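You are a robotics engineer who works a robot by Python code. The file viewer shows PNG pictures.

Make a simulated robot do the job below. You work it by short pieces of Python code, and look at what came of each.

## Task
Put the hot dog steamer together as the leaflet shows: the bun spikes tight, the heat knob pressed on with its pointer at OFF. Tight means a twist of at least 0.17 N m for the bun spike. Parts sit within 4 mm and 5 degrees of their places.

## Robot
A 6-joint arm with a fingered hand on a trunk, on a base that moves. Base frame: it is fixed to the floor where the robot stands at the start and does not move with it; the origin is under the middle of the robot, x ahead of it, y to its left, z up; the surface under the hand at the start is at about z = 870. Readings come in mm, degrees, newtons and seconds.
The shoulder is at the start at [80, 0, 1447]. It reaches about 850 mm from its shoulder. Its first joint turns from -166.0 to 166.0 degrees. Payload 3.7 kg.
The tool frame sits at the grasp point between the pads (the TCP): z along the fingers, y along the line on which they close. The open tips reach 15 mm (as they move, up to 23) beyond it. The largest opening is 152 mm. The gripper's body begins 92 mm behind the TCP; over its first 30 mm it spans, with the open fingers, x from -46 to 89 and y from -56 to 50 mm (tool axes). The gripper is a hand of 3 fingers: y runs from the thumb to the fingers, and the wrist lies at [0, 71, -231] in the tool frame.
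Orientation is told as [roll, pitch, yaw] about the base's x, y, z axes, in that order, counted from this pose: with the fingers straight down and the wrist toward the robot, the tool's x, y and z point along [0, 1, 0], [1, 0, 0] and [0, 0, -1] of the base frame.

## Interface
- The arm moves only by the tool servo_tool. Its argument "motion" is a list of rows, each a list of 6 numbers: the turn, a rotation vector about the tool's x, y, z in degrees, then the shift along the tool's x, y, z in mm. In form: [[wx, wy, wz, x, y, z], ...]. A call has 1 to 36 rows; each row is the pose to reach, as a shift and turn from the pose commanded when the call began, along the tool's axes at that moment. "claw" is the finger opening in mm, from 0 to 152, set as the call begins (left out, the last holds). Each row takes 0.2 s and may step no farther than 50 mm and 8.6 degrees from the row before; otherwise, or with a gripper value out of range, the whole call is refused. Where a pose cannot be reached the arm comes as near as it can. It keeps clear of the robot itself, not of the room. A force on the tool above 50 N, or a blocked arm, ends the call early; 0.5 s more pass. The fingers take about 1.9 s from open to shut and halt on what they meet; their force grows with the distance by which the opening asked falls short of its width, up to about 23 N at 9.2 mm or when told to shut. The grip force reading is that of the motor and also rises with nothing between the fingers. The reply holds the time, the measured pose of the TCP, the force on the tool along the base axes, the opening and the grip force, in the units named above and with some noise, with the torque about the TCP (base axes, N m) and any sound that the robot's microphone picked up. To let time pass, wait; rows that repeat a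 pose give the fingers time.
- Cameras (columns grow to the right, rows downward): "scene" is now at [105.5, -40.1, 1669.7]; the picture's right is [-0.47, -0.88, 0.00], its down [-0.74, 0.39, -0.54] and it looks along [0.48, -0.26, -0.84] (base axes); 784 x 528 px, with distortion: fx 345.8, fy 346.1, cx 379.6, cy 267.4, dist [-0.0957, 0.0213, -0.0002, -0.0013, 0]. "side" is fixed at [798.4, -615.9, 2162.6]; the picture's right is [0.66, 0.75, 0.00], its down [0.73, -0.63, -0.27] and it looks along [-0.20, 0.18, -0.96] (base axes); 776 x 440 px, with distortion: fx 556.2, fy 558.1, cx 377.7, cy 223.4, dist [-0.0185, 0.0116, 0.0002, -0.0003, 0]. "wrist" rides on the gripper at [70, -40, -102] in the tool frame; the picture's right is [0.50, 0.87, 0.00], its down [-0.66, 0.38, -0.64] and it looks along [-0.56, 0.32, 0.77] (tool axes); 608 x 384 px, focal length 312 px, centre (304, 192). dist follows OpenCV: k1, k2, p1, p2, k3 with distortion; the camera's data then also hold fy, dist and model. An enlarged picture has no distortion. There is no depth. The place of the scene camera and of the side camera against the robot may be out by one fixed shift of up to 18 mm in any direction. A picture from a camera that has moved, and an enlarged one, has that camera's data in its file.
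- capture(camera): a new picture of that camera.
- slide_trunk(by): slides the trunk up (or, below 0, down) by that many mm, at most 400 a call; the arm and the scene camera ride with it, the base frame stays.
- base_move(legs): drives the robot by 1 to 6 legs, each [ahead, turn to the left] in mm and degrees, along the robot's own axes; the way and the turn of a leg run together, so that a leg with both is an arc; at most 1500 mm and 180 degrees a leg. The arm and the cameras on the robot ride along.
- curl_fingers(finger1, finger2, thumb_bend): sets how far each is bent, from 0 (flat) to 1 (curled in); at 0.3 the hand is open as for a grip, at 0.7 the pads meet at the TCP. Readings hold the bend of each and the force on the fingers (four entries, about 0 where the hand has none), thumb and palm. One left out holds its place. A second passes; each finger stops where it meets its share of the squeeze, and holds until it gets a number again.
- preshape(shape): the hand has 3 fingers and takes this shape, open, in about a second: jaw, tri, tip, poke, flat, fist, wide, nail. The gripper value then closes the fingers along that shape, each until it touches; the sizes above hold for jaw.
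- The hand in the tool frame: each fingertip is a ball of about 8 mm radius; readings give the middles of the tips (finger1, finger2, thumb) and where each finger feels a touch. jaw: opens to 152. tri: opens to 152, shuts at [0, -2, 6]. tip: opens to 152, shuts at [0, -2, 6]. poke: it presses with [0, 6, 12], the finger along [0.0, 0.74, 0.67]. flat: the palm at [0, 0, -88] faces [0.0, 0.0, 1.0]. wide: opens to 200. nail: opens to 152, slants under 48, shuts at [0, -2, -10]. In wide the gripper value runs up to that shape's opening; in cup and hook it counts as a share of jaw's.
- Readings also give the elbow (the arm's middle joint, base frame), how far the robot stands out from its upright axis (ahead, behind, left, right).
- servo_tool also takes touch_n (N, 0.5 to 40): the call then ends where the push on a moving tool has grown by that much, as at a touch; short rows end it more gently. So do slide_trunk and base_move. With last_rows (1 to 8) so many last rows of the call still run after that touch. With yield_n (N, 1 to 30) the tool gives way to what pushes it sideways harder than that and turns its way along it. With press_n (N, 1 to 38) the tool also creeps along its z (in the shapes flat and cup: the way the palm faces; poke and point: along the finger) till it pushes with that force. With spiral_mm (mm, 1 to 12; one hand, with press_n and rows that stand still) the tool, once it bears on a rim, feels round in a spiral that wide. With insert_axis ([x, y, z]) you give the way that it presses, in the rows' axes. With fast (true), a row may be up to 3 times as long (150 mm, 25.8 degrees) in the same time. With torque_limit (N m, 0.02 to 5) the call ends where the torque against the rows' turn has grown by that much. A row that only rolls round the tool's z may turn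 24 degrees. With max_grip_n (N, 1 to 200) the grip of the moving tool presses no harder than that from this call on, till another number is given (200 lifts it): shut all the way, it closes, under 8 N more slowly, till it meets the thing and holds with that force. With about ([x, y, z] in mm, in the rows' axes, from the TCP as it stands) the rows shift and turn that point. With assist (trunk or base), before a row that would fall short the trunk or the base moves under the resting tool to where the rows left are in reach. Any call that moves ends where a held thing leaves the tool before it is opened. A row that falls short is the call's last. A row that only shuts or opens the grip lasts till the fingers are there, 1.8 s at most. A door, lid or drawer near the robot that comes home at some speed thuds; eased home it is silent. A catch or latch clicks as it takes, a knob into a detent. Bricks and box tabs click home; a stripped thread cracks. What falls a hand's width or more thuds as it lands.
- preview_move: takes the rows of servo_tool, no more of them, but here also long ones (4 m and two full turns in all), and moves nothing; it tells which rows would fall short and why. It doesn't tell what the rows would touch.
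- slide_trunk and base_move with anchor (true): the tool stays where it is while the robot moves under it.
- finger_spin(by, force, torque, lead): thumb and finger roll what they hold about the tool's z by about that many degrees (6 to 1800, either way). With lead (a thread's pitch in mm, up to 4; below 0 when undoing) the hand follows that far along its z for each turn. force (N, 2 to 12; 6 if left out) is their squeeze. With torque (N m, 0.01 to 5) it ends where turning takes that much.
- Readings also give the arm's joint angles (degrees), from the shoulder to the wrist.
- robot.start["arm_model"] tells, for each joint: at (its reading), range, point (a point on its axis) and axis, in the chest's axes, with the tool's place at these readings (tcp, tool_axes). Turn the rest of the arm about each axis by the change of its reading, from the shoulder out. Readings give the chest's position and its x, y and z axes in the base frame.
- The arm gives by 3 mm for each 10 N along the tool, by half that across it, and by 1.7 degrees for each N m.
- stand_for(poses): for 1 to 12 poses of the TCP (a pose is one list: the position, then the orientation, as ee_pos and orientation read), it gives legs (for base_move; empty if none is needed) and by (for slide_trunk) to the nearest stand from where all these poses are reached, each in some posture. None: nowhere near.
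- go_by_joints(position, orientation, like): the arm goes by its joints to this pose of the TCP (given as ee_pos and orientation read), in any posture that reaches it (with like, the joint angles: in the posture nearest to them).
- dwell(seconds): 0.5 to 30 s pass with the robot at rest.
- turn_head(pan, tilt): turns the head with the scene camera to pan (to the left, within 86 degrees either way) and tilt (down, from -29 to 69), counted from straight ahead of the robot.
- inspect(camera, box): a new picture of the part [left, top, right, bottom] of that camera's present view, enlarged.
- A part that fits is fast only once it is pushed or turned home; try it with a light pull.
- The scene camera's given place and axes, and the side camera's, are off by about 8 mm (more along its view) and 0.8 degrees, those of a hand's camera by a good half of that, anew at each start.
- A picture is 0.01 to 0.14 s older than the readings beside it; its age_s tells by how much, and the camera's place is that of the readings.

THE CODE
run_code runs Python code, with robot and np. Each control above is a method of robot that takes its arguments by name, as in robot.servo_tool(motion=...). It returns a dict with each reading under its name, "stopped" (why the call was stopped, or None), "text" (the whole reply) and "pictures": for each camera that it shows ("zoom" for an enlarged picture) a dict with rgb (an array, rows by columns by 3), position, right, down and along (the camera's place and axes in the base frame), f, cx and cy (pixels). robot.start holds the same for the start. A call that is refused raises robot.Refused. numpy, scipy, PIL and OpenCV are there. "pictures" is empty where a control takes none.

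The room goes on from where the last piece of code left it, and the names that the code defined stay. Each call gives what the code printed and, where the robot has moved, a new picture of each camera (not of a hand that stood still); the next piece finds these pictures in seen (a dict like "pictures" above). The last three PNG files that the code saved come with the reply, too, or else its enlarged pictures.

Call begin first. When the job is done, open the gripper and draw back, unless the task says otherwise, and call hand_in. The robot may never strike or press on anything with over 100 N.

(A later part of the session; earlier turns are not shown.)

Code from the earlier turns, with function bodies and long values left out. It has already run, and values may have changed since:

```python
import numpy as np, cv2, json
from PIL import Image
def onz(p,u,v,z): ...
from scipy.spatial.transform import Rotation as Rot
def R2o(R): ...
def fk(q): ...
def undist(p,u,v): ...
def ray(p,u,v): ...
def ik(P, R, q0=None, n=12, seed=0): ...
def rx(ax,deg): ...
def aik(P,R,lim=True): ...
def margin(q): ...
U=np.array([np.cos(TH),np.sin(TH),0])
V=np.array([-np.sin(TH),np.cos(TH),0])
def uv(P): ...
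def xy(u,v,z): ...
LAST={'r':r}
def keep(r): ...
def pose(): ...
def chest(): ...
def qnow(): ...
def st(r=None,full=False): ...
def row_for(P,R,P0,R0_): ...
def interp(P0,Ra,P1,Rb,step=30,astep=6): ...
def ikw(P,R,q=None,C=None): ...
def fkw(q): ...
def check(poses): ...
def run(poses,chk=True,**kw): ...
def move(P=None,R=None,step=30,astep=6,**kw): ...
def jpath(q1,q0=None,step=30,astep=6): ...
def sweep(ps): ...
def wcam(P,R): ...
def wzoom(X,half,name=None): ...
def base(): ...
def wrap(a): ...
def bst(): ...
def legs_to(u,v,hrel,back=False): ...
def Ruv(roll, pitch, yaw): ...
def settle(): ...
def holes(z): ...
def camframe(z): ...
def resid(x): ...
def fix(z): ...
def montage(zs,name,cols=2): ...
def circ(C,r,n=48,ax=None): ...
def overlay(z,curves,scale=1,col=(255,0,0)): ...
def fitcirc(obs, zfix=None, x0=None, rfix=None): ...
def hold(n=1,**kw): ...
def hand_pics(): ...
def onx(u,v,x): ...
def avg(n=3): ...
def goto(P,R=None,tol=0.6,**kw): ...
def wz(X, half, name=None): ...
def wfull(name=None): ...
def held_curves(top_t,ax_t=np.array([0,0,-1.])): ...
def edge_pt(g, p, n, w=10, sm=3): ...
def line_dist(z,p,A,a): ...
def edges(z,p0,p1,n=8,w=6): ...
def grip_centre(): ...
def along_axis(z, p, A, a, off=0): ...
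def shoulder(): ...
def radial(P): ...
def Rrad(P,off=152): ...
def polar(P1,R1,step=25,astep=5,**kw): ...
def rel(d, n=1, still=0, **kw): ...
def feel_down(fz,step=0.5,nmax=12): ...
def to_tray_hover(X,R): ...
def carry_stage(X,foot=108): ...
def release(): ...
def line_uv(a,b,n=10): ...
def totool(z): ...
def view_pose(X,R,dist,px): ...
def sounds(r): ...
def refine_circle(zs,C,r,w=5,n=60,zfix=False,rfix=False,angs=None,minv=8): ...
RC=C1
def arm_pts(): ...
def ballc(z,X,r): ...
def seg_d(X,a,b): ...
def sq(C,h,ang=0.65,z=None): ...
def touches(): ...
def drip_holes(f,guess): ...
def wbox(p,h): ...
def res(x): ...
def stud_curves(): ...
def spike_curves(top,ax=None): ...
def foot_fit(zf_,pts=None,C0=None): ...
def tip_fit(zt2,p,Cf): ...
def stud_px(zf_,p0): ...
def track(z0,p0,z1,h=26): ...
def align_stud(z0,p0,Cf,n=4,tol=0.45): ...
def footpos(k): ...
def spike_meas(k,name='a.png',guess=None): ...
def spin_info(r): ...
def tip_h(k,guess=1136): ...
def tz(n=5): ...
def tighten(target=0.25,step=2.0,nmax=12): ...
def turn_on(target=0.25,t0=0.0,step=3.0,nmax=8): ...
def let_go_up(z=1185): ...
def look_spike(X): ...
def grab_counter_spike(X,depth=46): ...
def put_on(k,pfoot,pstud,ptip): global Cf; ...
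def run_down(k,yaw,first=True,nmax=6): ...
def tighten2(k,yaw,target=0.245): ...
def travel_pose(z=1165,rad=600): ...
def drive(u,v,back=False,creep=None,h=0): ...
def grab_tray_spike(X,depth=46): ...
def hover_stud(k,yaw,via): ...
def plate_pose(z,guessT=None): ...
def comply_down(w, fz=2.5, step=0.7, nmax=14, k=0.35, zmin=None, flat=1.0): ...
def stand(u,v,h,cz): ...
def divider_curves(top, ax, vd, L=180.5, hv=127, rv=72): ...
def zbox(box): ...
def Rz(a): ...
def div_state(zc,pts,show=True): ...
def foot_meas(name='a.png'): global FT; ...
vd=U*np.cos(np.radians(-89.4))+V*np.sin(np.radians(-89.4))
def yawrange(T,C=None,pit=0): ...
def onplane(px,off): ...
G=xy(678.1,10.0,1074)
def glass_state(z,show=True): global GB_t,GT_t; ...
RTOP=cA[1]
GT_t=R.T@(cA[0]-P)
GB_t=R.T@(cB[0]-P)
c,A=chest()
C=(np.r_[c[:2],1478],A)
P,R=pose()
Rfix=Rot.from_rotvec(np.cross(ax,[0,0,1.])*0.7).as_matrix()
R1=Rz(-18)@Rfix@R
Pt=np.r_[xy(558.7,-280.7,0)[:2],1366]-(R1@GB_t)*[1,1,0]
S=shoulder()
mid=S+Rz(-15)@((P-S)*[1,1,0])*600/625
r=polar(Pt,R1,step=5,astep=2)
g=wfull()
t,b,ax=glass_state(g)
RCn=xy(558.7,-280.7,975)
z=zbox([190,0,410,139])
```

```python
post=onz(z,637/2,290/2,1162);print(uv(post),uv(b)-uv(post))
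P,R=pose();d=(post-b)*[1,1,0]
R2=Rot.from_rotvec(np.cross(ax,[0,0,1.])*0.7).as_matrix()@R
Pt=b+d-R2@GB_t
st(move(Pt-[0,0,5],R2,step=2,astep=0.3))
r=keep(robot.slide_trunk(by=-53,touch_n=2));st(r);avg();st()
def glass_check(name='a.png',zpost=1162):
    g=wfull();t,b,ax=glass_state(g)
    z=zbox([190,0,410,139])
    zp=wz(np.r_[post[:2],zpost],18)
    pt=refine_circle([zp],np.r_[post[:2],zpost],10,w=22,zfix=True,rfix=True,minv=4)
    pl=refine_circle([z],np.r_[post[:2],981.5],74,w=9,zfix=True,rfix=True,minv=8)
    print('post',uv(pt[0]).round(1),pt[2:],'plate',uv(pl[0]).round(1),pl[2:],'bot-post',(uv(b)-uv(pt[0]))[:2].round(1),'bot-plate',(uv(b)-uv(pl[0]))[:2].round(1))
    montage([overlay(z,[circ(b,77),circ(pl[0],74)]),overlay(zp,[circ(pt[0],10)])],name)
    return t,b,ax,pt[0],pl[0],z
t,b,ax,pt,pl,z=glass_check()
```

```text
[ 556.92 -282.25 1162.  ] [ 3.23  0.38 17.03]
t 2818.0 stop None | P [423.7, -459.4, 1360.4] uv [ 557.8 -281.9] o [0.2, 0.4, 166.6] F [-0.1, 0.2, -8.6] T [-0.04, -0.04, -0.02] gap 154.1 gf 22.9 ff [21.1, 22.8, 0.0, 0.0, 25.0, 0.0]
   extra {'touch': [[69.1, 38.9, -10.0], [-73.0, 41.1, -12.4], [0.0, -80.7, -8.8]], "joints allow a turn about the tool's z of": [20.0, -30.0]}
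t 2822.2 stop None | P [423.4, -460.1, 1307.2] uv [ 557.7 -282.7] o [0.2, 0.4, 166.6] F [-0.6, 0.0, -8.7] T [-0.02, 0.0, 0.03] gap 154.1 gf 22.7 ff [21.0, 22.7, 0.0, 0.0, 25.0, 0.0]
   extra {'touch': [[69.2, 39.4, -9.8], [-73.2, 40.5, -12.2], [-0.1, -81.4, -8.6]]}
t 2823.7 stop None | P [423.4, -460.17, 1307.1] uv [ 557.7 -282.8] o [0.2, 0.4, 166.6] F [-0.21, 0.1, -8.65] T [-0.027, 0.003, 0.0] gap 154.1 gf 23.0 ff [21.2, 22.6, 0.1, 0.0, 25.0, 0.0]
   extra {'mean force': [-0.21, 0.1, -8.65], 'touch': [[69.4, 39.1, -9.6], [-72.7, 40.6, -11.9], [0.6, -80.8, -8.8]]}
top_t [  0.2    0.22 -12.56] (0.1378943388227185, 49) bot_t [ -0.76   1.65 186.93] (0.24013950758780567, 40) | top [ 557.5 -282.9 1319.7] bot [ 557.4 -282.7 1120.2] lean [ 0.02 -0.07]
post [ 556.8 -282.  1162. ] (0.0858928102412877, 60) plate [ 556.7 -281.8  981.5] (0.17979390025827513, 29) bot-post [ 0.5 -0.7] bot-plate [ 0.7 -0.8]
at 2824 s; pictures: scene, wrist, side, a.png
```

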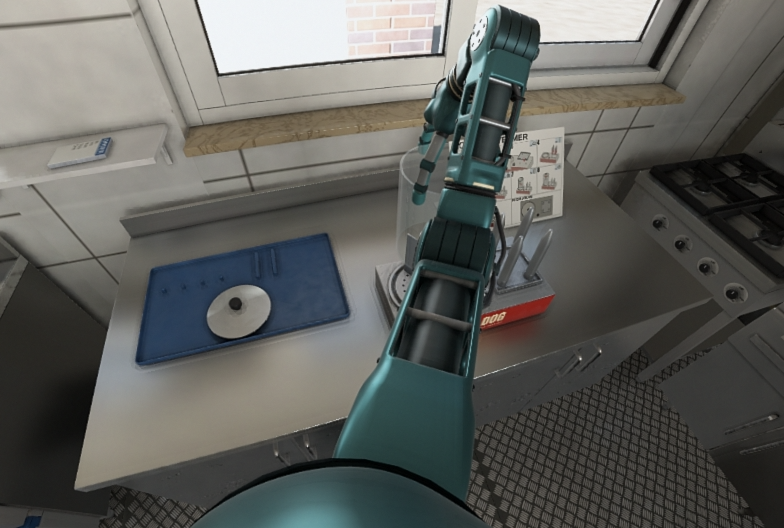

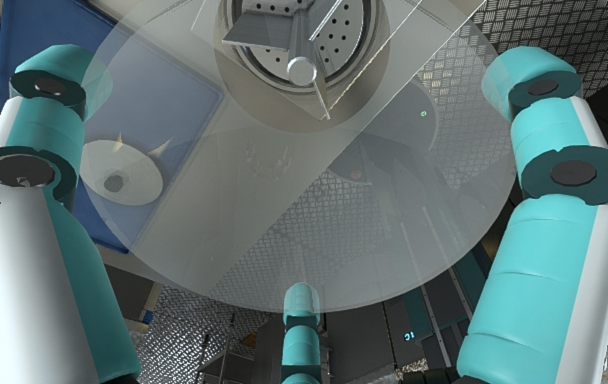

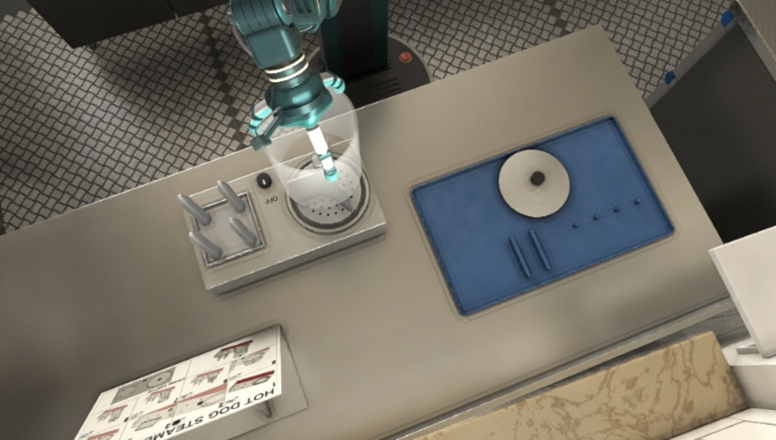

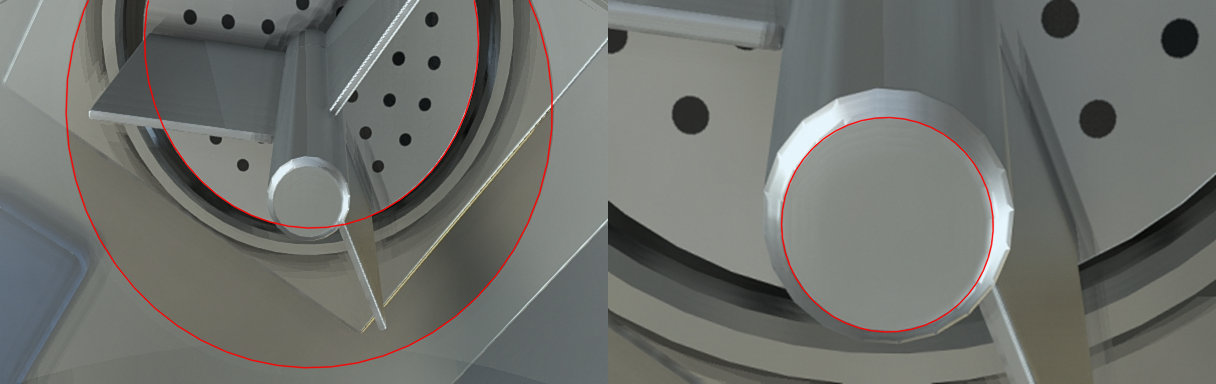

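```python
r=keep(robot.slide_trunk(by=-30,touch_n=2));st(r);assert not r['stopped']
r=keep(robot.slide_trunk(by=-102,touch_n=2));st(r);avg(2);st()
t,b,ax,pt,pl,z=glass_check()
```

```text
t 2826.4 stop None | P [424.2, -460.3, 1276.8] uv [ 558.5 -282.6] o [0.2, 0.4, 166.6] F [-0.1, 0.6, -9.8] T [0.0, 0.02, 0.02] gap 154.1 gf 22.8 ff [21.2, 22.6, 0.0, 0.1, 25.0, 0.0]
   extra {'touch': [[68.0, 40.0, -10.2], [-72.9, 41.4, -12.2], [-0.3, -80.6, -8.5]]}
t 2833.5 stop None | P [423.0, -460.2, 1175.3] uv [ 557.4 -282.9] o [0.2, 0.4, 166.6] F [-0.4, -0.1, -9.2] T [-0.04, -0.02, 0.02] gap 154.1 gf 22.5 ff [21.1, 22.6, 0.0, 0.1, 25.2, 0.0]
   extra {'touch': [[68.9, 39.9, -9.9], [-72.5, 41.1, -11.8], [0.0, -81.4, -8.7]]}
t 2834.6 stop None | P [424.2, -459.85, 1175.05] uv [ 558.4 -282.2] o [0.2, 0.4, 166.6] F [0.2, -0.42, -8.66] T [-0.04, 0.015, -0.01] gap 154.1 gf 22.8 ff [21.1, 22.7, 0.0, 0.1, 25.1, 0.0]
   extra {'mean force': [0.2, -0.42, -8.66], 'touch': [[69.4, 39.1, -10.3], [-72.8, 41.1, -12.7], [0.2, -81.4, -9.4]]}
top_t [  0.25   0.18 -12.51] (0.1516739143755501, 47) bot_t [ -0.44   1.57 186.98] (0.20339850268443627, 25) | top [ 558.1 -282.4 1187.6] bot [ 558.1 -282.4  988.1] lean [-0.  0.]
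post [ 557.4 -283.3 1162. ] (0.4389915458672231, 43) plate [ 557.7 -281.1  981.5] (0.06711155956804049, 24) bot-post [0.8 0.9] bot-plate [ 0.5 -1.3]
at 2835 s; pictures: scene, wrist, side, a.png
```

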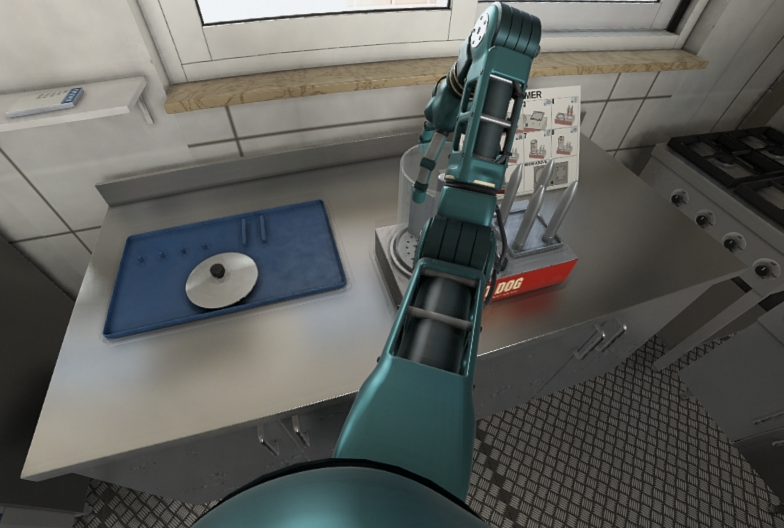

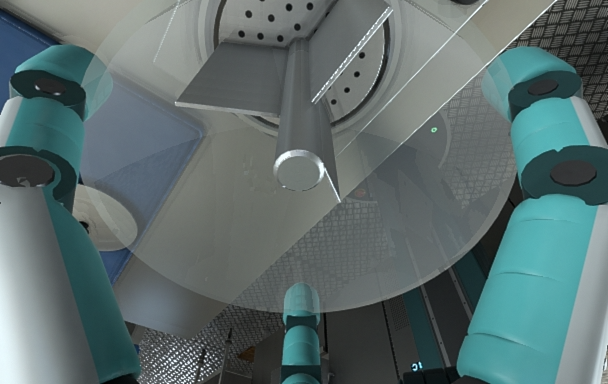

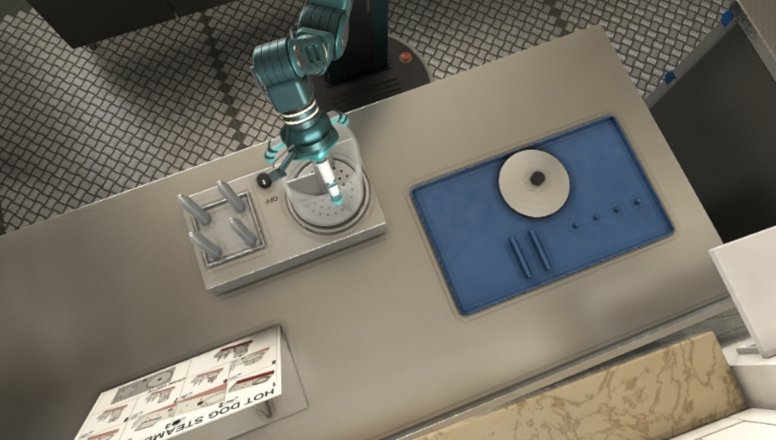

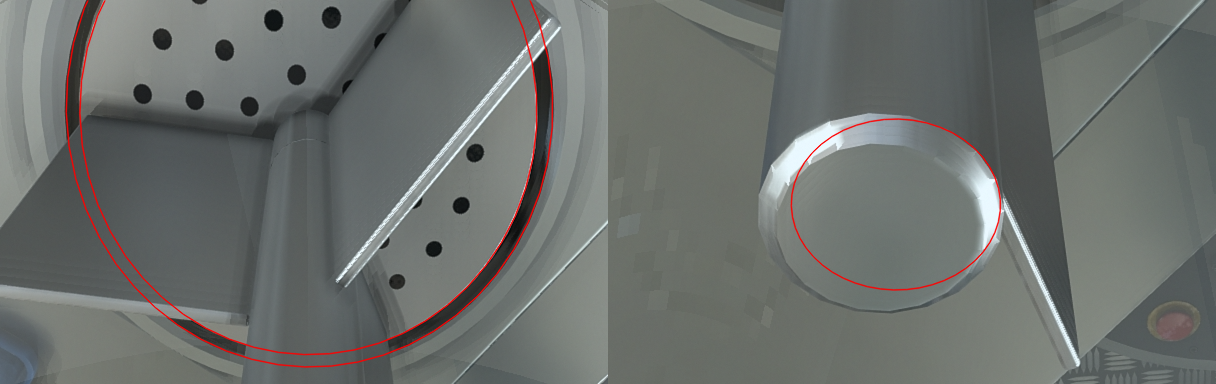

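```python
rel(V*1.0-U*0.4);avg(2);st()
r=keep(robot.slide_trunk(by=-20,touch_n=2));avg(2);st(r);st();P,R=pose();print('bottom',uv(P+R@GB_t))
print(comply_down(8.7,fz=9.5,step=1.0,zmin=1144,nmax=16,flat=1.5))
P,R=pose();print('bottom',uv(P+R@GB_t))
g=wfull();t,b,ax=glass_state(g)
z=zbox([190,0,410,139]);Image.fromarray(cv2.resize(z['rgb'],None,fx=2,fy=2,interpolation=cv2.INTER_CUBIC)).save('a.png')
```

```text
t 2836.3 stop None | P [422.7, -459.4, 1175.15] uv [ 556.8 -282.3] o [0.2, 0.4, 166.6] F [0.06, 0.14, -8.8] T [-0.02, 0.0, -0.015] gap 154.1 gf 22.9 ff [21.1, 22.7, 0.0, 0.0, 25.0, 0.0]
   extra {'mean force': [0.06, 0.14, -8.8], 'touch': [[68.6, 39.2, -10.4], [-73.2, 41.2, -12.4], [0.2, -81.1, -8.6]]}
t 2838.3 stop None | P [422.9, -458.1, 1155.8] uv [ 556.5 -281. ] o [0.2, 0.4, 166.6] F [-0.5, -1.1, -9.0] T [-0.02, 0.01, -0.01] gap 154.1 gf 22.7 ff [21.1, 22.8, 0.1, 0.0, 25.1, 0.0]
   extra {'touch': [[69.1, 38.8, -9.9], [-72.5, 41.3, -11.6], [-0.6, -80.7, -8.9]]}
t 2839.3 stop None | P [422.9, -458.05, 1155.85] uv [ 556.5 -280.9] o [0.2, 0.4, 166.6] F [0.16, 0.05, -8.76] T [-0.015, -0.01, 0.0] gap 154.1 gf 22.4 ff [21.0, 22.8, 0.0, 0.0, 25.1, 0.1]
   extra {'mean force': [0.16, 0.05, -8.76], 'touch': [[68.6, 39.1, -10.5], [-73.1, 41.2, -12.6], [0.3, -80.9, -9.2]]}
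bottom [ 556.3  -281.18  968.86]
  uvz [ 557.8 -282.3 1154.6] [0.38, -0.04, -8.72] [-0.02, 0.0, 0.03]
  uvz [ 556.2 -283.  1153.8] [-0.3, 0.03, -8.64] [-0.045, -0.005, -0.03]
  uvz [ 556.6 -282.5 1152.3] [0.08, -0.02, -8.54] [-0.025, -0.01, -0.01]
  uvz [ 557.8 -281.3 1150.9] [0.11, 0.0, -8.35] [0.0, 0.0, 0.005]
  uvz [ 558.  -280.8 1150.5] [0.02, -0.54, -5.43] [0.11, 0.085, 0.015]
  uvz [ 558.  -280.8 1150.5] [0.91, -0.01, -4.03] [0.055, 0.075, -0.015]
  uvz [ 557.9 -280.8 1150.4] [1.5, -0.68, -1.76] [0.095, 0.075, -0.01]
  uvz [ 556.9 -281.5 1151.9] [2.14, -1.5, 2.4] [0.13, 0.115, 0.0]
  uvz [ 556.9 -281.5 1151.9] [0.77, -0.26, 2.63] [0.135, 0.07, -0.005]
True
bottom [ 555.98 -281.49  964.91]
top_t [  0.16   0.5  -13.09] (0.1492438240320908, 48) bot_t [ -4.07   5.79 186.39] (0.10494707434519057, 19) | top [ 556.4 -281.7 1165. ] bot [ 551.3 -278.4  965.5] lean [ 1.45 -0.94]
at 2855 s; pictures: scene, wrist, side, a.png
```

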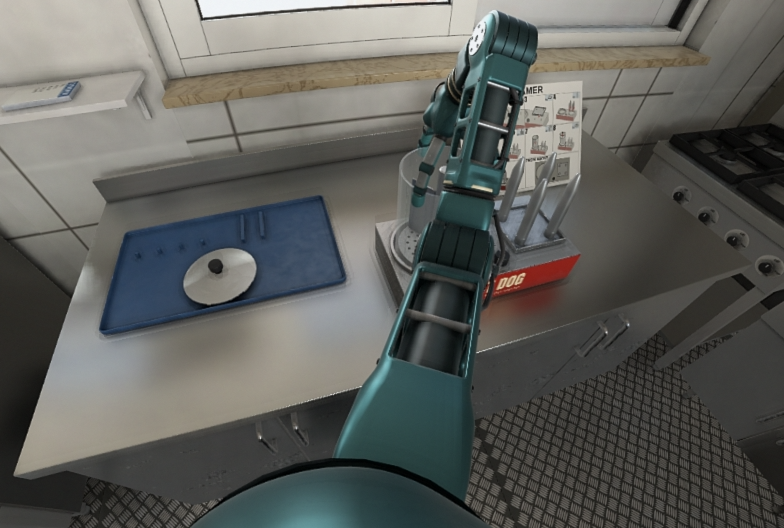

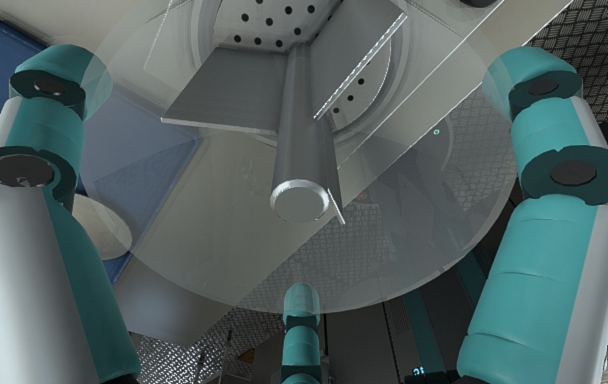

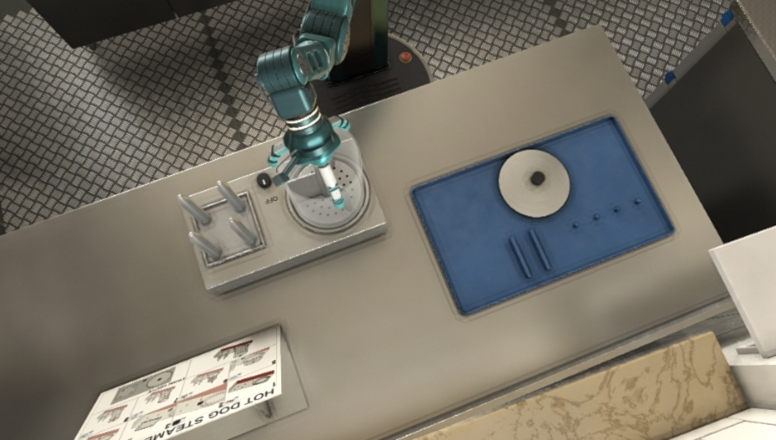

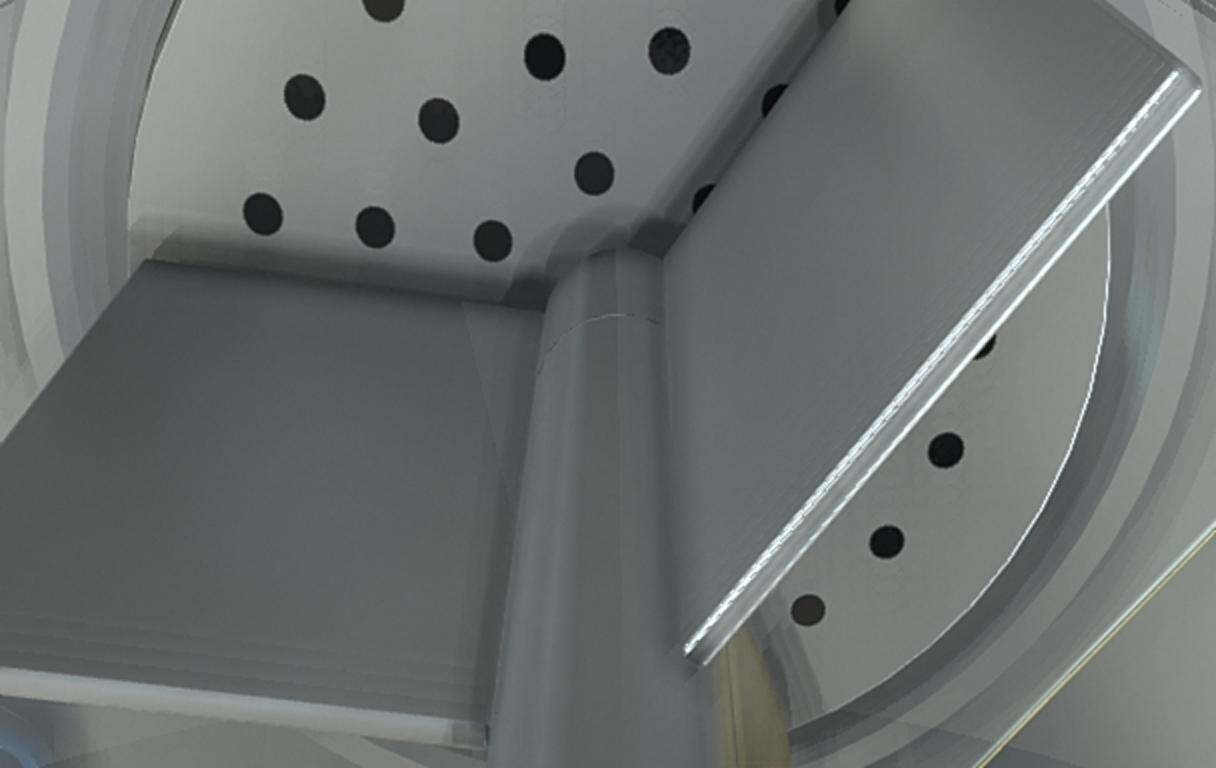

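```python
hold(4,claw=0,max_grip_n=8);hold(4,claw=0,max_grip_n=3);avg(1);st()
hold(3,claw=175);hold(4,claw=196);avg(2);st()
r=keep(robot.slide_trunk(by=70,touch_n=2));st(r);avg();st()
g7=wfull()
GTOP=xy(557,-281.5,1164)
cA=refine_circle([g7],GTOP,80.6,w=5,rfix=True,minv=3);print('glass top',uv(cA[0]),cA[1:])
zp=wz(xy(557,-281.5,1162),18);pt=refine_circle([zp],xy(557,-281.5,1162),10,w=15,zfix=True,rfix=True,minv=4);print('post',uv(pt[0]),pt[1:])
Image.fromarray(overlay(g7,[circ(cA[0],cA[1]),circ(pt[0],10)],2)).save('a.png')
```

```text
t 2858.0 stop None | P [422.8, -458.7, 1151.7] uv [ 556.7 -281.6] o [0.2, 0.1, 166.7] F [0.28, -0.23, 1.71] T [0.01, 0.19, 0.03] gap 164.7 gf 3.3 ff [2.2, 1.9, 0.1, 0.0, 2.1, 0.0]
   extra {'mean force': [0.28, -0.23, 1.71], 'touch': [[68.9, 39.3, -13.2], [-72.9, 41.0, -14.6], [0.3, -81.3, -11.0]]}
t 2863.2 stop None | P [423.3, -459.3, 1151.3] uv [ 557.3 -282. ] o [0.2, 0.4, 166.7] F [0.32, -0.07, -0.32] T [0.01, 0.01, -0.015] gap 194.9 gf 0.0 ff [0.1, 0.0, 0.0, 0.1, 0.0, 0.0]
   extra {'mean force': [0.32, -0.07, -0.32]}
t 2868.1 stop None | P [423.2, -459.2, 1222.3] uv [ 557.2 -281.9] o [0.2, 0.4, 166.7] F [0.3, -0.5, 0.4] T [0.01, -0.03, 0.03] gap 194.9 gf 0.1 ff [0.0, 0.0, 0.0, 0.1, 0.0, 0.0]
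t 2869.7 stop None | P [423.17, -459.37, 1222.47] uv [ 557.2 -282.1] o [0.2, 0.4, 166.7] F [0.05, -0.05, -0.09] T [-0.003, 0.027, -0.01] gap 194.9 gf 0.1 ff [0.0, 0.0, 0.0, 0.0, 0.0, 0.0]
   extra {'mean force': [0.05, -0.05, -0.09]}
glass top [ 556.23 -281.01 1166.16] (80.6, 0.025842211542638438, 46)
post [ 555.57 -280.72 1162.  ] (10, 0.039680758245410175, 60)
at 2870 s; pictures: scene, wrist, side, a.png
```

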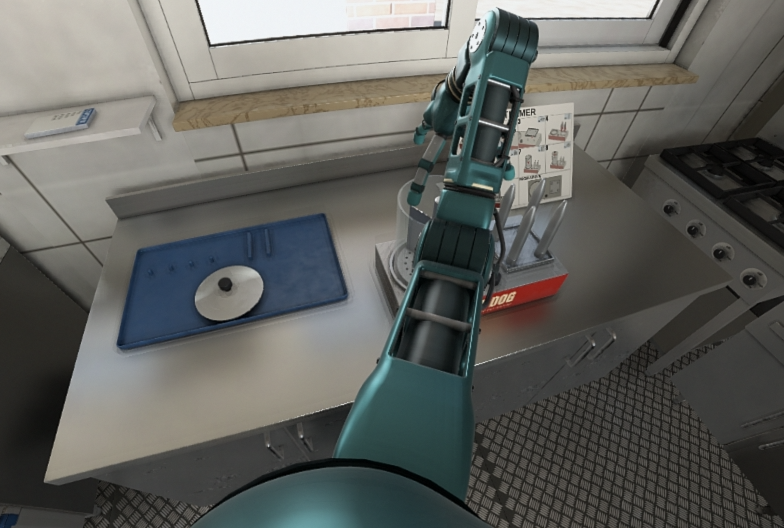

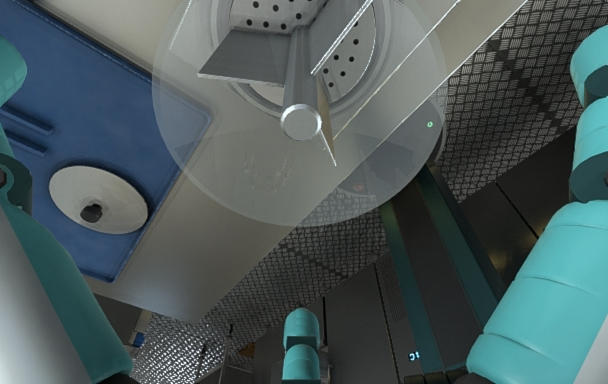

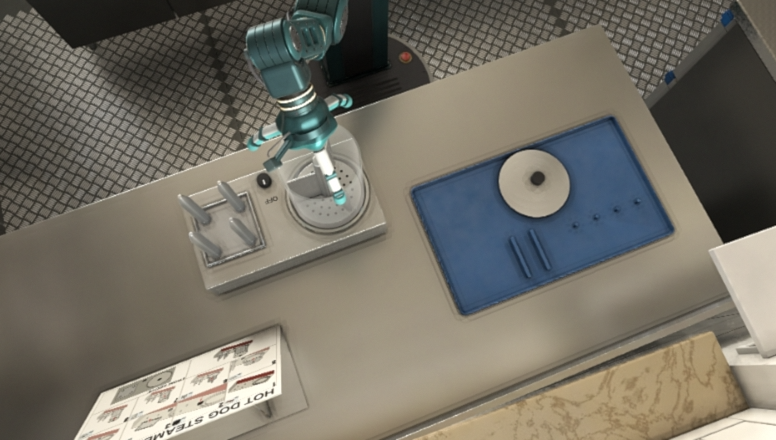

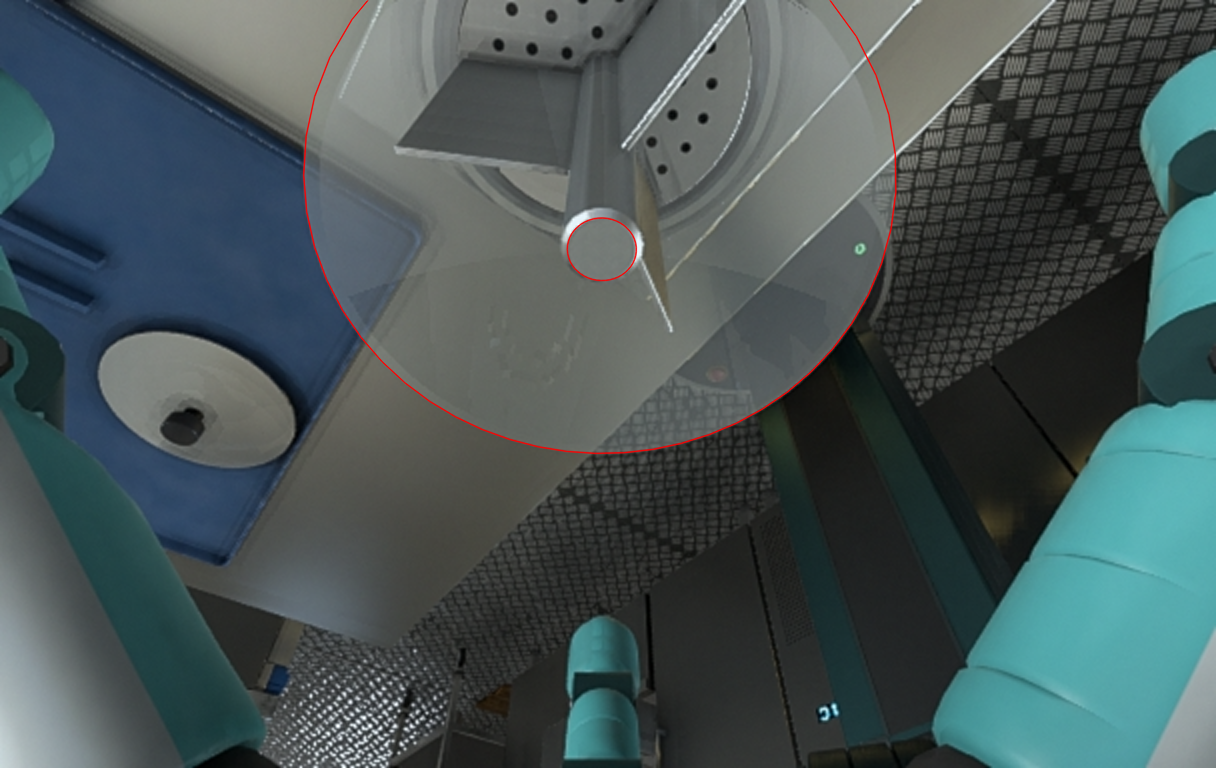

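```python
st(keep(robot.slide_trunk(by=float(1470-chest()[0][2]))));avg(1)
keep(robot.preshape(shape='tip'));hold(6,claw=50)
r=keep(robot.base_move(legs=[[25,0]]));avg();bst()
XL=xy(678,195.6,917);RL=Rrad(XL,203)
print(np.hypot(*(XL-shoulder())[:2]),np.hypot(*(RC-shoulder())[:2]))
st(polar(np.r_[XL[:2],1300],RL))
st(move(np.r_[XL[:2],1130],RL))
st(keep(robot.slide_trunk(by=-110)));avg();st()
l1=wfull();y1=wz(XL,24)
st(keep(robot.slide_trunk(by=-55,touch_n=3)));avg();st()
l2=wfull();y2=wz(XL,24)
montage([overlay(l1,[circ(xy(678,195.6,886),85)]),overlay(l2,[circ(xy(678,195.6,886),85)]),overlay(y1,[circ(XL,14)]),overlay(y2,[circ(XL,14)])],'a.png')
```

```text
t 2871.8 stop None | P [424.3, -460.4, 1347.0] uv [ 558.7 -282.7] o [0.2, 0.5, 166.7] F [-0.1, -0.4, 0.3] T [0.02, 0.02, -0.01] gap 194.9 gf 0.0 ff [0.0, 0.0, 0.1, 0.0, 0.1, 0.0]
base uv [-3.1 -3. ] head rel -0.8 chest z 1472.7666666666667 q [  32.7   70.5   72.    26.1 -107.6  155.1]
632.9506916933224 555.3828620969298
t 2884.4 stop None | P [705.2, -51.0, 1300.6] uv [678.4 199.2] o [0.2, -0.1, -159.5] F [-0.6, -0.7, -0.8] T [0.01, 0.01, 0.01] gap 50.6 gf 0.0 ff [0.0, 0.0, 0.0, 0.0, 0.0, 0.1]
   extra {"joints allow a turn about the tool's z of": [10.0, -40.0]}
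t 2886.1 stop None | P [704.3, -57.4, 1129.8] uv [679.8 192.9] o [-0.3, 0.2, -159.0] F [-0.4, 0.9, -0.3] T [0.01, -0.04, 0.02] gap 50.6 gf 0.0 ff [0.1, 0.0, 0.1, 0.0, 0.0, 0.0]
   extra {"joints allow a turn about the tool's z of": [10.0, -30.0]}
t 2888.0 stop None | P [703.2, -56.8, 1020.8] uv [678.6 193.1] o [-0.2, 0.2, -159.0] F [-0.2, 0.2, -0.3] T [0.0, -0.04, 0.02] gap 50.6 gf 0.1 ff [0.0, 0.0, 0.1, 0.1, 0.1, 0.0]
t 2889.6 stop None | P [704.3, -56.1, 1020.7] uv [679.3 194.1] o [-0.2, 0.2, -159.0] F [0.03, -0.1, 0.32] T [0.007, 0.007, -0.003] gap 50.6 gf 0.0 ff [0.0, 0.1, 0.0, 0.0, 0.1, 0.1]
   extra {'mean force': [0.03, -0.1, 0.32]}
t 2893.4 stop None | P [702.7, -56.8, 964.7] uv [678.1 192.9] o [-0.2, 0.2, -159.0] F [-0.7, -0.7, 1.2] T [-0.03, 0.05, 0.0] gap 50.6 gf 0.2 ff [0.0, 0.1, 0.0, 0.0, 0.0, 0.0]
t 2895.0 stop None | P [702.7, -56.7, 964.53] uv [678.1 193. ] o [-0.2, 0.2, -159.0] F [-0.06, 0.1, 0.06] T [0.02, 0.003, 0.0] gap 50.6 gf 0.0 ff [0.0, 0.1, 0.1, 0.0, 0.0, 0.0]
   extra {'mean force': [-0.06, 0.1, 0.06]}
at 2895 s; pictures: scene, wrist, side, a.png
```

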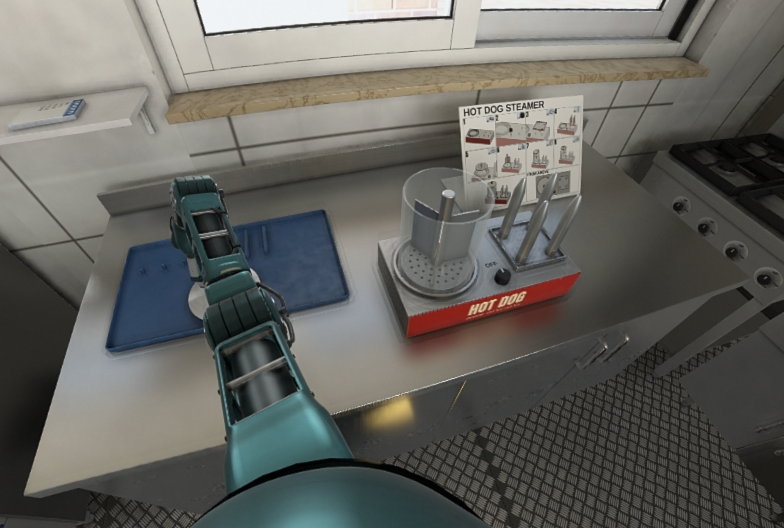

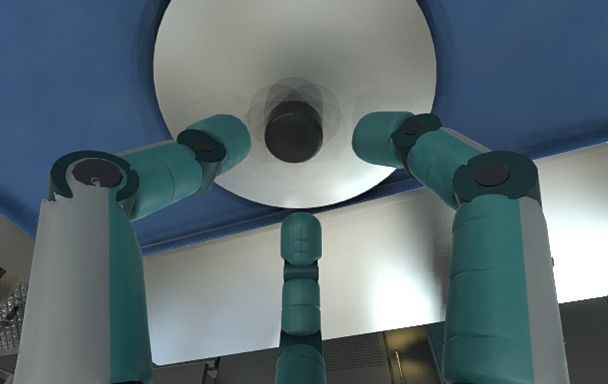

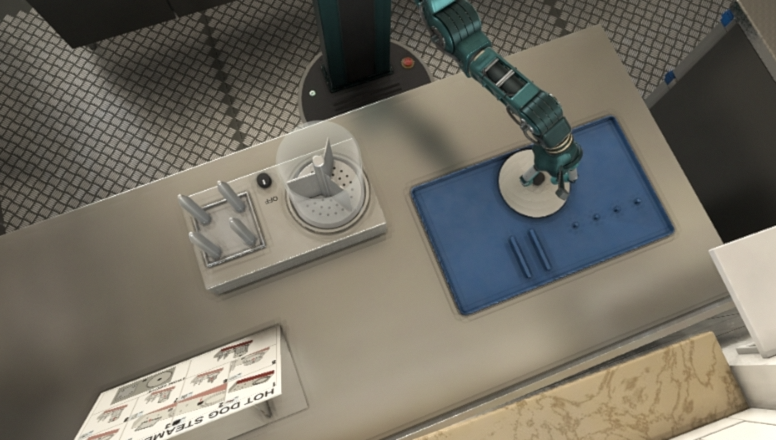

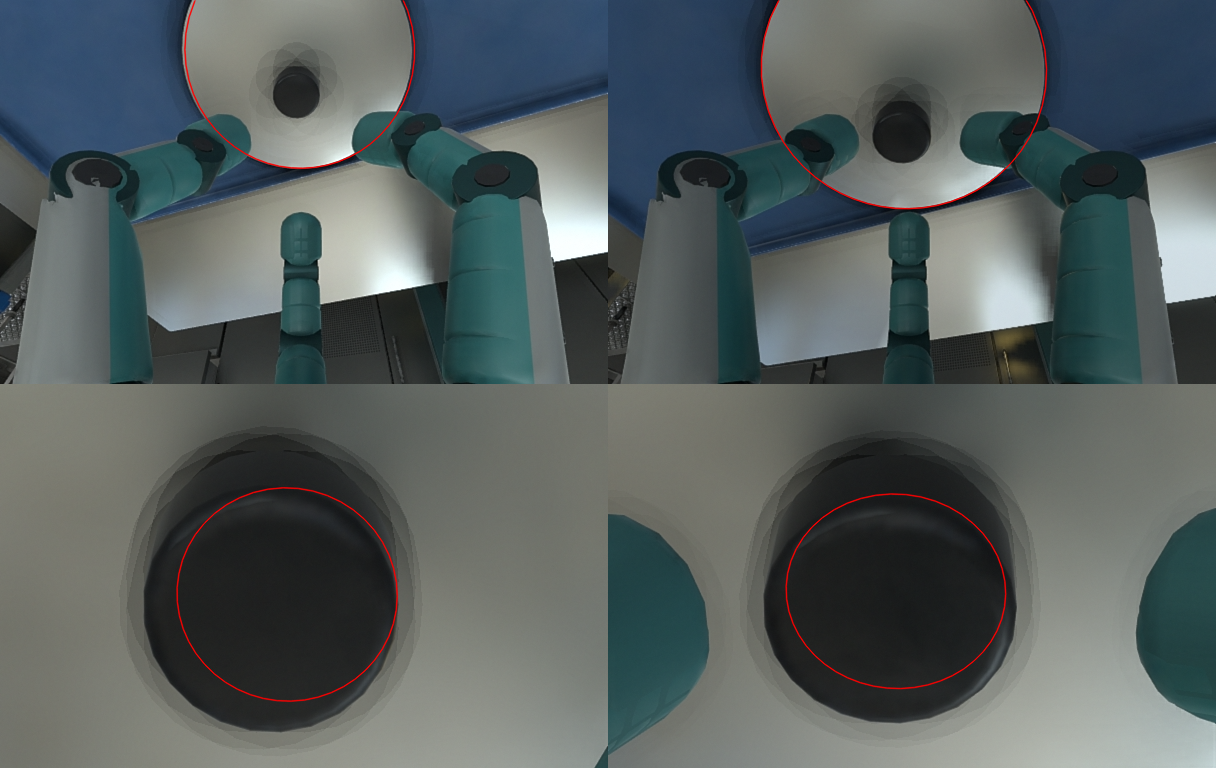

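```python
cl=refine_circle([l2],xy(678,195.6,886),85,w=4,zfix=True);print(uv(cl[0]),cl[1:])
cl1=refine_circle([l1],xy(678,195.6,886),85,w=4,zfix=True);print(uv(cl1[0]),cl1[1:])
LC=cl[0];cam=y2['position'];dd=(LC-cam)*[1,1,0];dist=np.linalg.norm(dd);dd/=dist
def hz(z,px,off):
    o,d=ray(z,*px);s=(dist+off)/(d@dd);return (o+s*d)[2]
for rk in (15,16):
    print(rk,'top',hz(y2,(284,338),rk-0.5),'bottom',hz(y2,(284,71),-rk))
for zz in (916,920,924): print(zz,np.linalg.norm(onz(y2,156,220,zz)-onz(y2,408,222,zz))/2,uv((onz(y2,156,220,zz)+onz(y2,408,222,zz))/2))
```

```text
[678.03 196.1  886.  ] (np.float64(84.39015184127973), 0.029013834586351095, 37)
[678.61 197.39 886.  ] (np.float64(84.96108516335217), 0.04966910332263552, 32)
15 top 923.9034744319437 bottom 907.8347163615539
16 top 922.4685125485768 bottom 910.0982597323604
916 16.272247054974276 [676.54 196.98 916.  ]
920 15.842258944781518 [678.67 196.1  920.  ]
924 15.412270834588796 [680.8  195.22 924.  ]
at 2895 s; pictures: none, as the robot has not moved
```

```python
XL=np.r_[xy(678.3,196.1,0)[:2],919.5]
st(move(XL+[0,0,22],RL,step=6))
r=goto(XL,RL,step=4,tol=0.8,touch_n=2);st(r);assert not r['stopped']
hold(3,claw=0,max_grip_n=3);hold(8,claw=0,max_grip_n=3);avg(2);st();print(grip_centre())
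hold(8,claw=0,max_grip_n=200);avg(2);st();print(grip_centre(),touches())
l3=wfull();P,R=pose()
cl=refine_circle([l3],np.r_[XL[:2],886],84.3,w=5,zfix=True);print(uv(cl[0]),cl[1:])
LT=R.T@(cl[0]-P);LAX=R.T@np.array([0,0,1.]);RLID=cl[1];print(LT,LAX)
r=keep(robot.slide_trunk(by=25,touch_n=12));avg();st()
l4=wfull();P,R=pose()
montage([overlay(l3,[circ(cl[0],cl[1])]),overlay(l4,[circ(P+R@LT,RLID,ax=R@LAX)])],'a.png')
```

```text
t 2896.1 stop None | P [704.8, -52.4, 941.5] uv [678.5 197.7] o [0.1, -0.2, -159.0] F [0.4, -0.6, 0.5] T [0.03, 0.01, 0.01] gap 50.6 gf 0.0 ff [0.1, 0.0, 0.0, 0.0, 0.0, 0.0]
   extra {"joints allow a turn about the tool's z of": [10.0, -30.0]}
t 2903.1 stop None | P [703.27, -53.9, 920.27] uv [677.6 195.8] o [0.07, -0.27, -159.0] F [0.14, -0.13, -0.12] T [-0.007, 0.007, -0.027] gap 50.6 gf 0.0 ff [0.0, 0.0, 0.0, 0.0, 0.0, 0.0]
   extra {'mean force': [0.14, -0.13, -0.12]}
t 2907.7 stop None | P [703.3, -54.25, 920.45] uv [677.8 195.5] o [0.0, -0.3, -159.0] F [-0.2, 0.88, 0.08] T [0.01, 0.025, 0.03] gap 28.9 gf 3.1 ff [2.0, 3.3, 0.0, 0.1, 3.2, 0.0]
   extra {'mean force': [-0.2, 0.88, 0.08], 'touch': [[13.7, 7.4, 7.3], [-15.2, 6.4, 7.4], [-0.2, -16.9, 6.7]]}
(array([-1.24, -0.22,  5.93]), np.float64(22.718357745812387))
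t 2910.8 stop None | P [703.6, -54.3, 920.2] uv [678.1 195.5] o [0.1, -0.3, -159.0] F [-0.12, 0.13, -0.18] T [-0.02, -0.02, -0.01] gap 28.5 gf 16.1 ff [12.9, 14.9, 0.0, 0.0, 15.9, 0.0]
   extra {'mean force': [-0.12, 0.13, -0.18], 'touch': [[13.0, 6.8, 5.8], [-14.4, 7.1, 6.1], [-0.2, -16.9, 5.6]]}
(array([-2.12, -1.53,  5.1 ]), np.float64(21.16491273202772)) [array([681.6, 181.3, 914.5]), array([663.2, 201.6, 914.1]), array([690.6, 206.9, 914.5])]
[677.79 195.74 886.  ] (np.float64(85.40199951835666), 0.07369854327556169, 38)
[-0.38 -0.11 34.2 ] [ 0.    0.01 -1.  ]
t 2914.7 stop None | P [704.3, -54.0, 944.23] uv [678.6 196.1] o [0.07, -0.3, -159.0] F [-0.07, -0.17, -2.08] T [-0.007, 0.0, 0.01] gap 28.0 gf 23.0 ff [18.3, 21.0, 0.1, 0.0, 21.7, 0.0]
   extra {'mean force': [-0.07, -0.17, -2.08], 'touch': [[13.1, 7.6, 5.6], [-13.9, 6.6, 7.0], [0.3, -16.9, 6.1]]}
at 2915 s; pictures: scene, wrist, side, a.png
```

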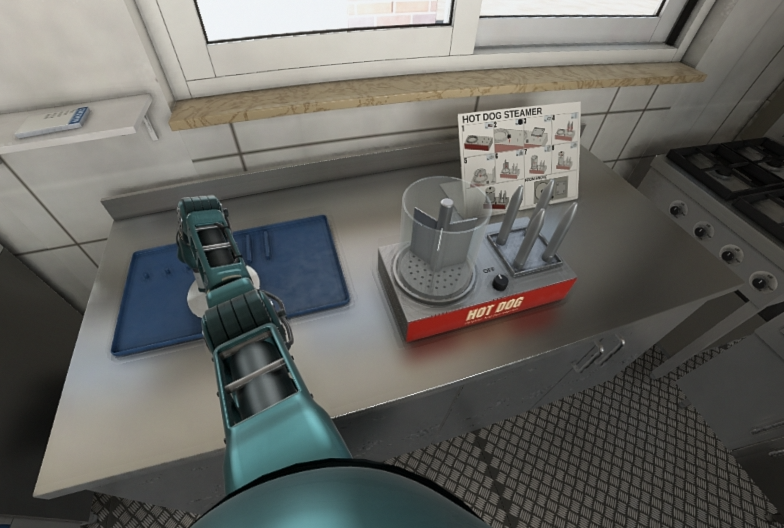

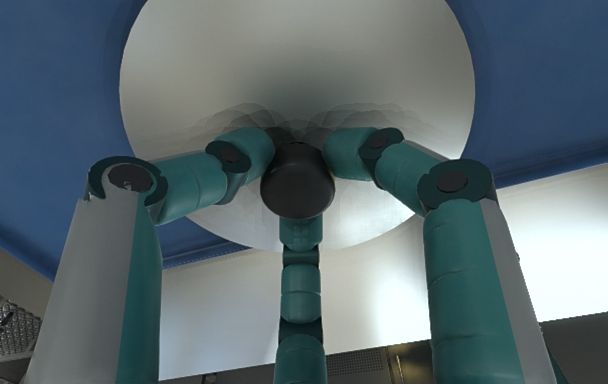

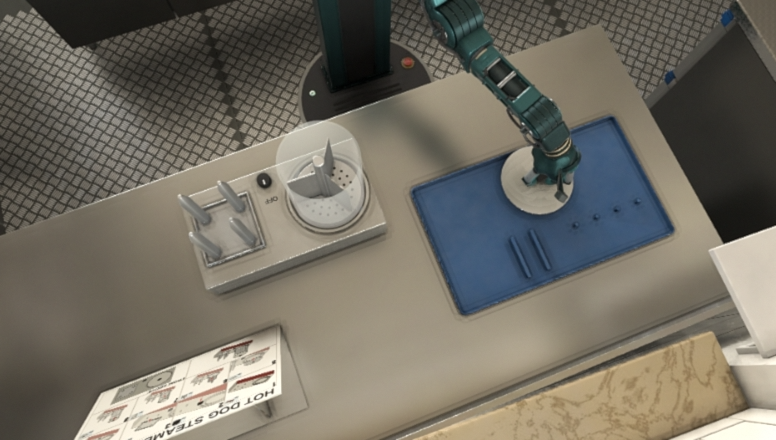

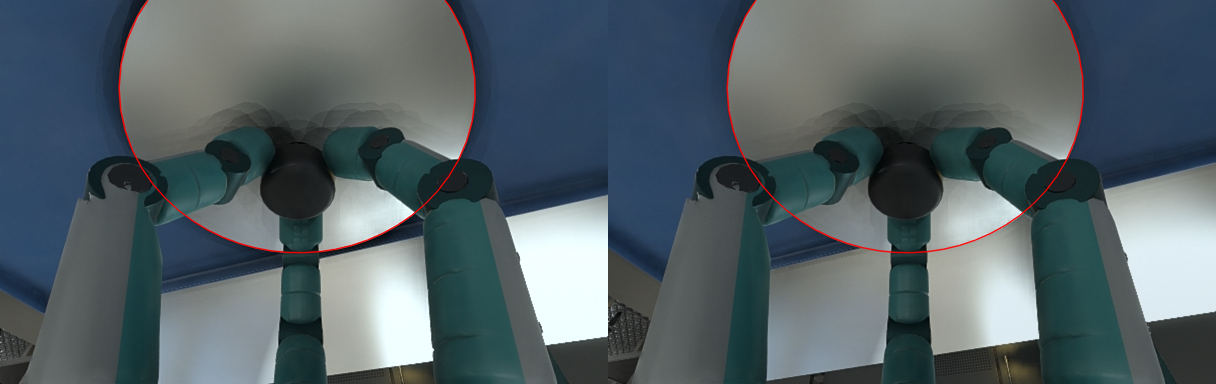

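```python
r=keep(robot.slide_trunk(by=float(1478-chest()[0][2]),touch_n=8));st(r);assert not r['stopped']
P,R=pose();st(move(np.r_[P[:2],1255],R,step=8))
GTOP=xy(556.8,-281.3,1165)
RP=Rrad(GTOP,208)
S=shoulder()
mid=S+Rz(20)@((GTOP-S)*[1,1,0])*590/555;mid[2]=1255
st(polar(mid,Rrad(mid,208),step=11,astep=2));avg();st()
l5=wfull();P,R=pose()
Image.fromarray(overlay(l5,[circ(P+R@LT,RLID,ax=R@LAX),circ(GTOP,81),circ(GTOP-[0,0,3],10)],2)).save('a.png')
```

```text
t 2924.7 stop None | P [703.6, -52.6, 1090.5] uv [677.5 197.1] o [0.1, -0.2, -159.0] F [0.0, -0.2, -2.2] T [-0.01, -0.03, 0.01] gap 27.8 gf 23.1 ff [20.0, 20.7, 0.0, 0.0, 21.5, 0.1]
   extra {'touch': [[13.4, 7.3, 5.2], [-13.4, 7.4, 6.5], [0.4, -16.6, 5.6]]}
t 2929.4 stop None | P [703.9, -55.2, 1255.8] uv [678.7 194.8] o [0.0, -0.3, -159.0] F [0.6, 1.0, -1.4] T [-0.01, 0.0, -0.04] gap 28.9 gf 23.5 ff [20.0, 20.4, 0.0, 0.1, 20.4, 0.0]
   extra {'touch': [[11.7, 6.6, 5.8], [-14.1, 7.1, 6.2], [0.2, -17.1, 6.1]], "joints allow a turn about the tool's z of": [10.0, -40.0]}
t 2935.7 stop None | P [578.6, -328.2, 1251.8] uv [ 656.9 -104.8] o [-0.3, 0.3, 177.1] F [-0.3, -0.7, -2.1] T [0.02, -0.02, 0.0] gap 29.0 gf 22.8 ff [19.9, 20.1, 0.1, 0.0, 19.8, 0.0]
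   extra {'touch': [[12.6, 6.5, 5.7], [-13.7, 6.9, 6.1], [-0.1, -17.0, 5.7]], "joints allow a turn about the tool's z of": [10.0, -70.0]}
t 2937.2 stop None | P [579.33, -330.63, 1251.5] uv [ 658.4 -106.8] o [-0.4, 0.2, 177.3] F [0.33, -0.11, -2.18] T [0.017, 0.023, 0.017] gap 29.2 gf 22.4 ff [20.0, 20.3, 0.1, 0.0, 19.9, 0.0]
   extra {'mean force': [0.33, -0.11, -2.18], 'touch': [[12.7, 6.7, 5.3], [-14.0, 6.9, 6.2], [0.0, -17.2, 6.2]]}
at 2937 s; pictures: scene, wrist, side, a.png
```

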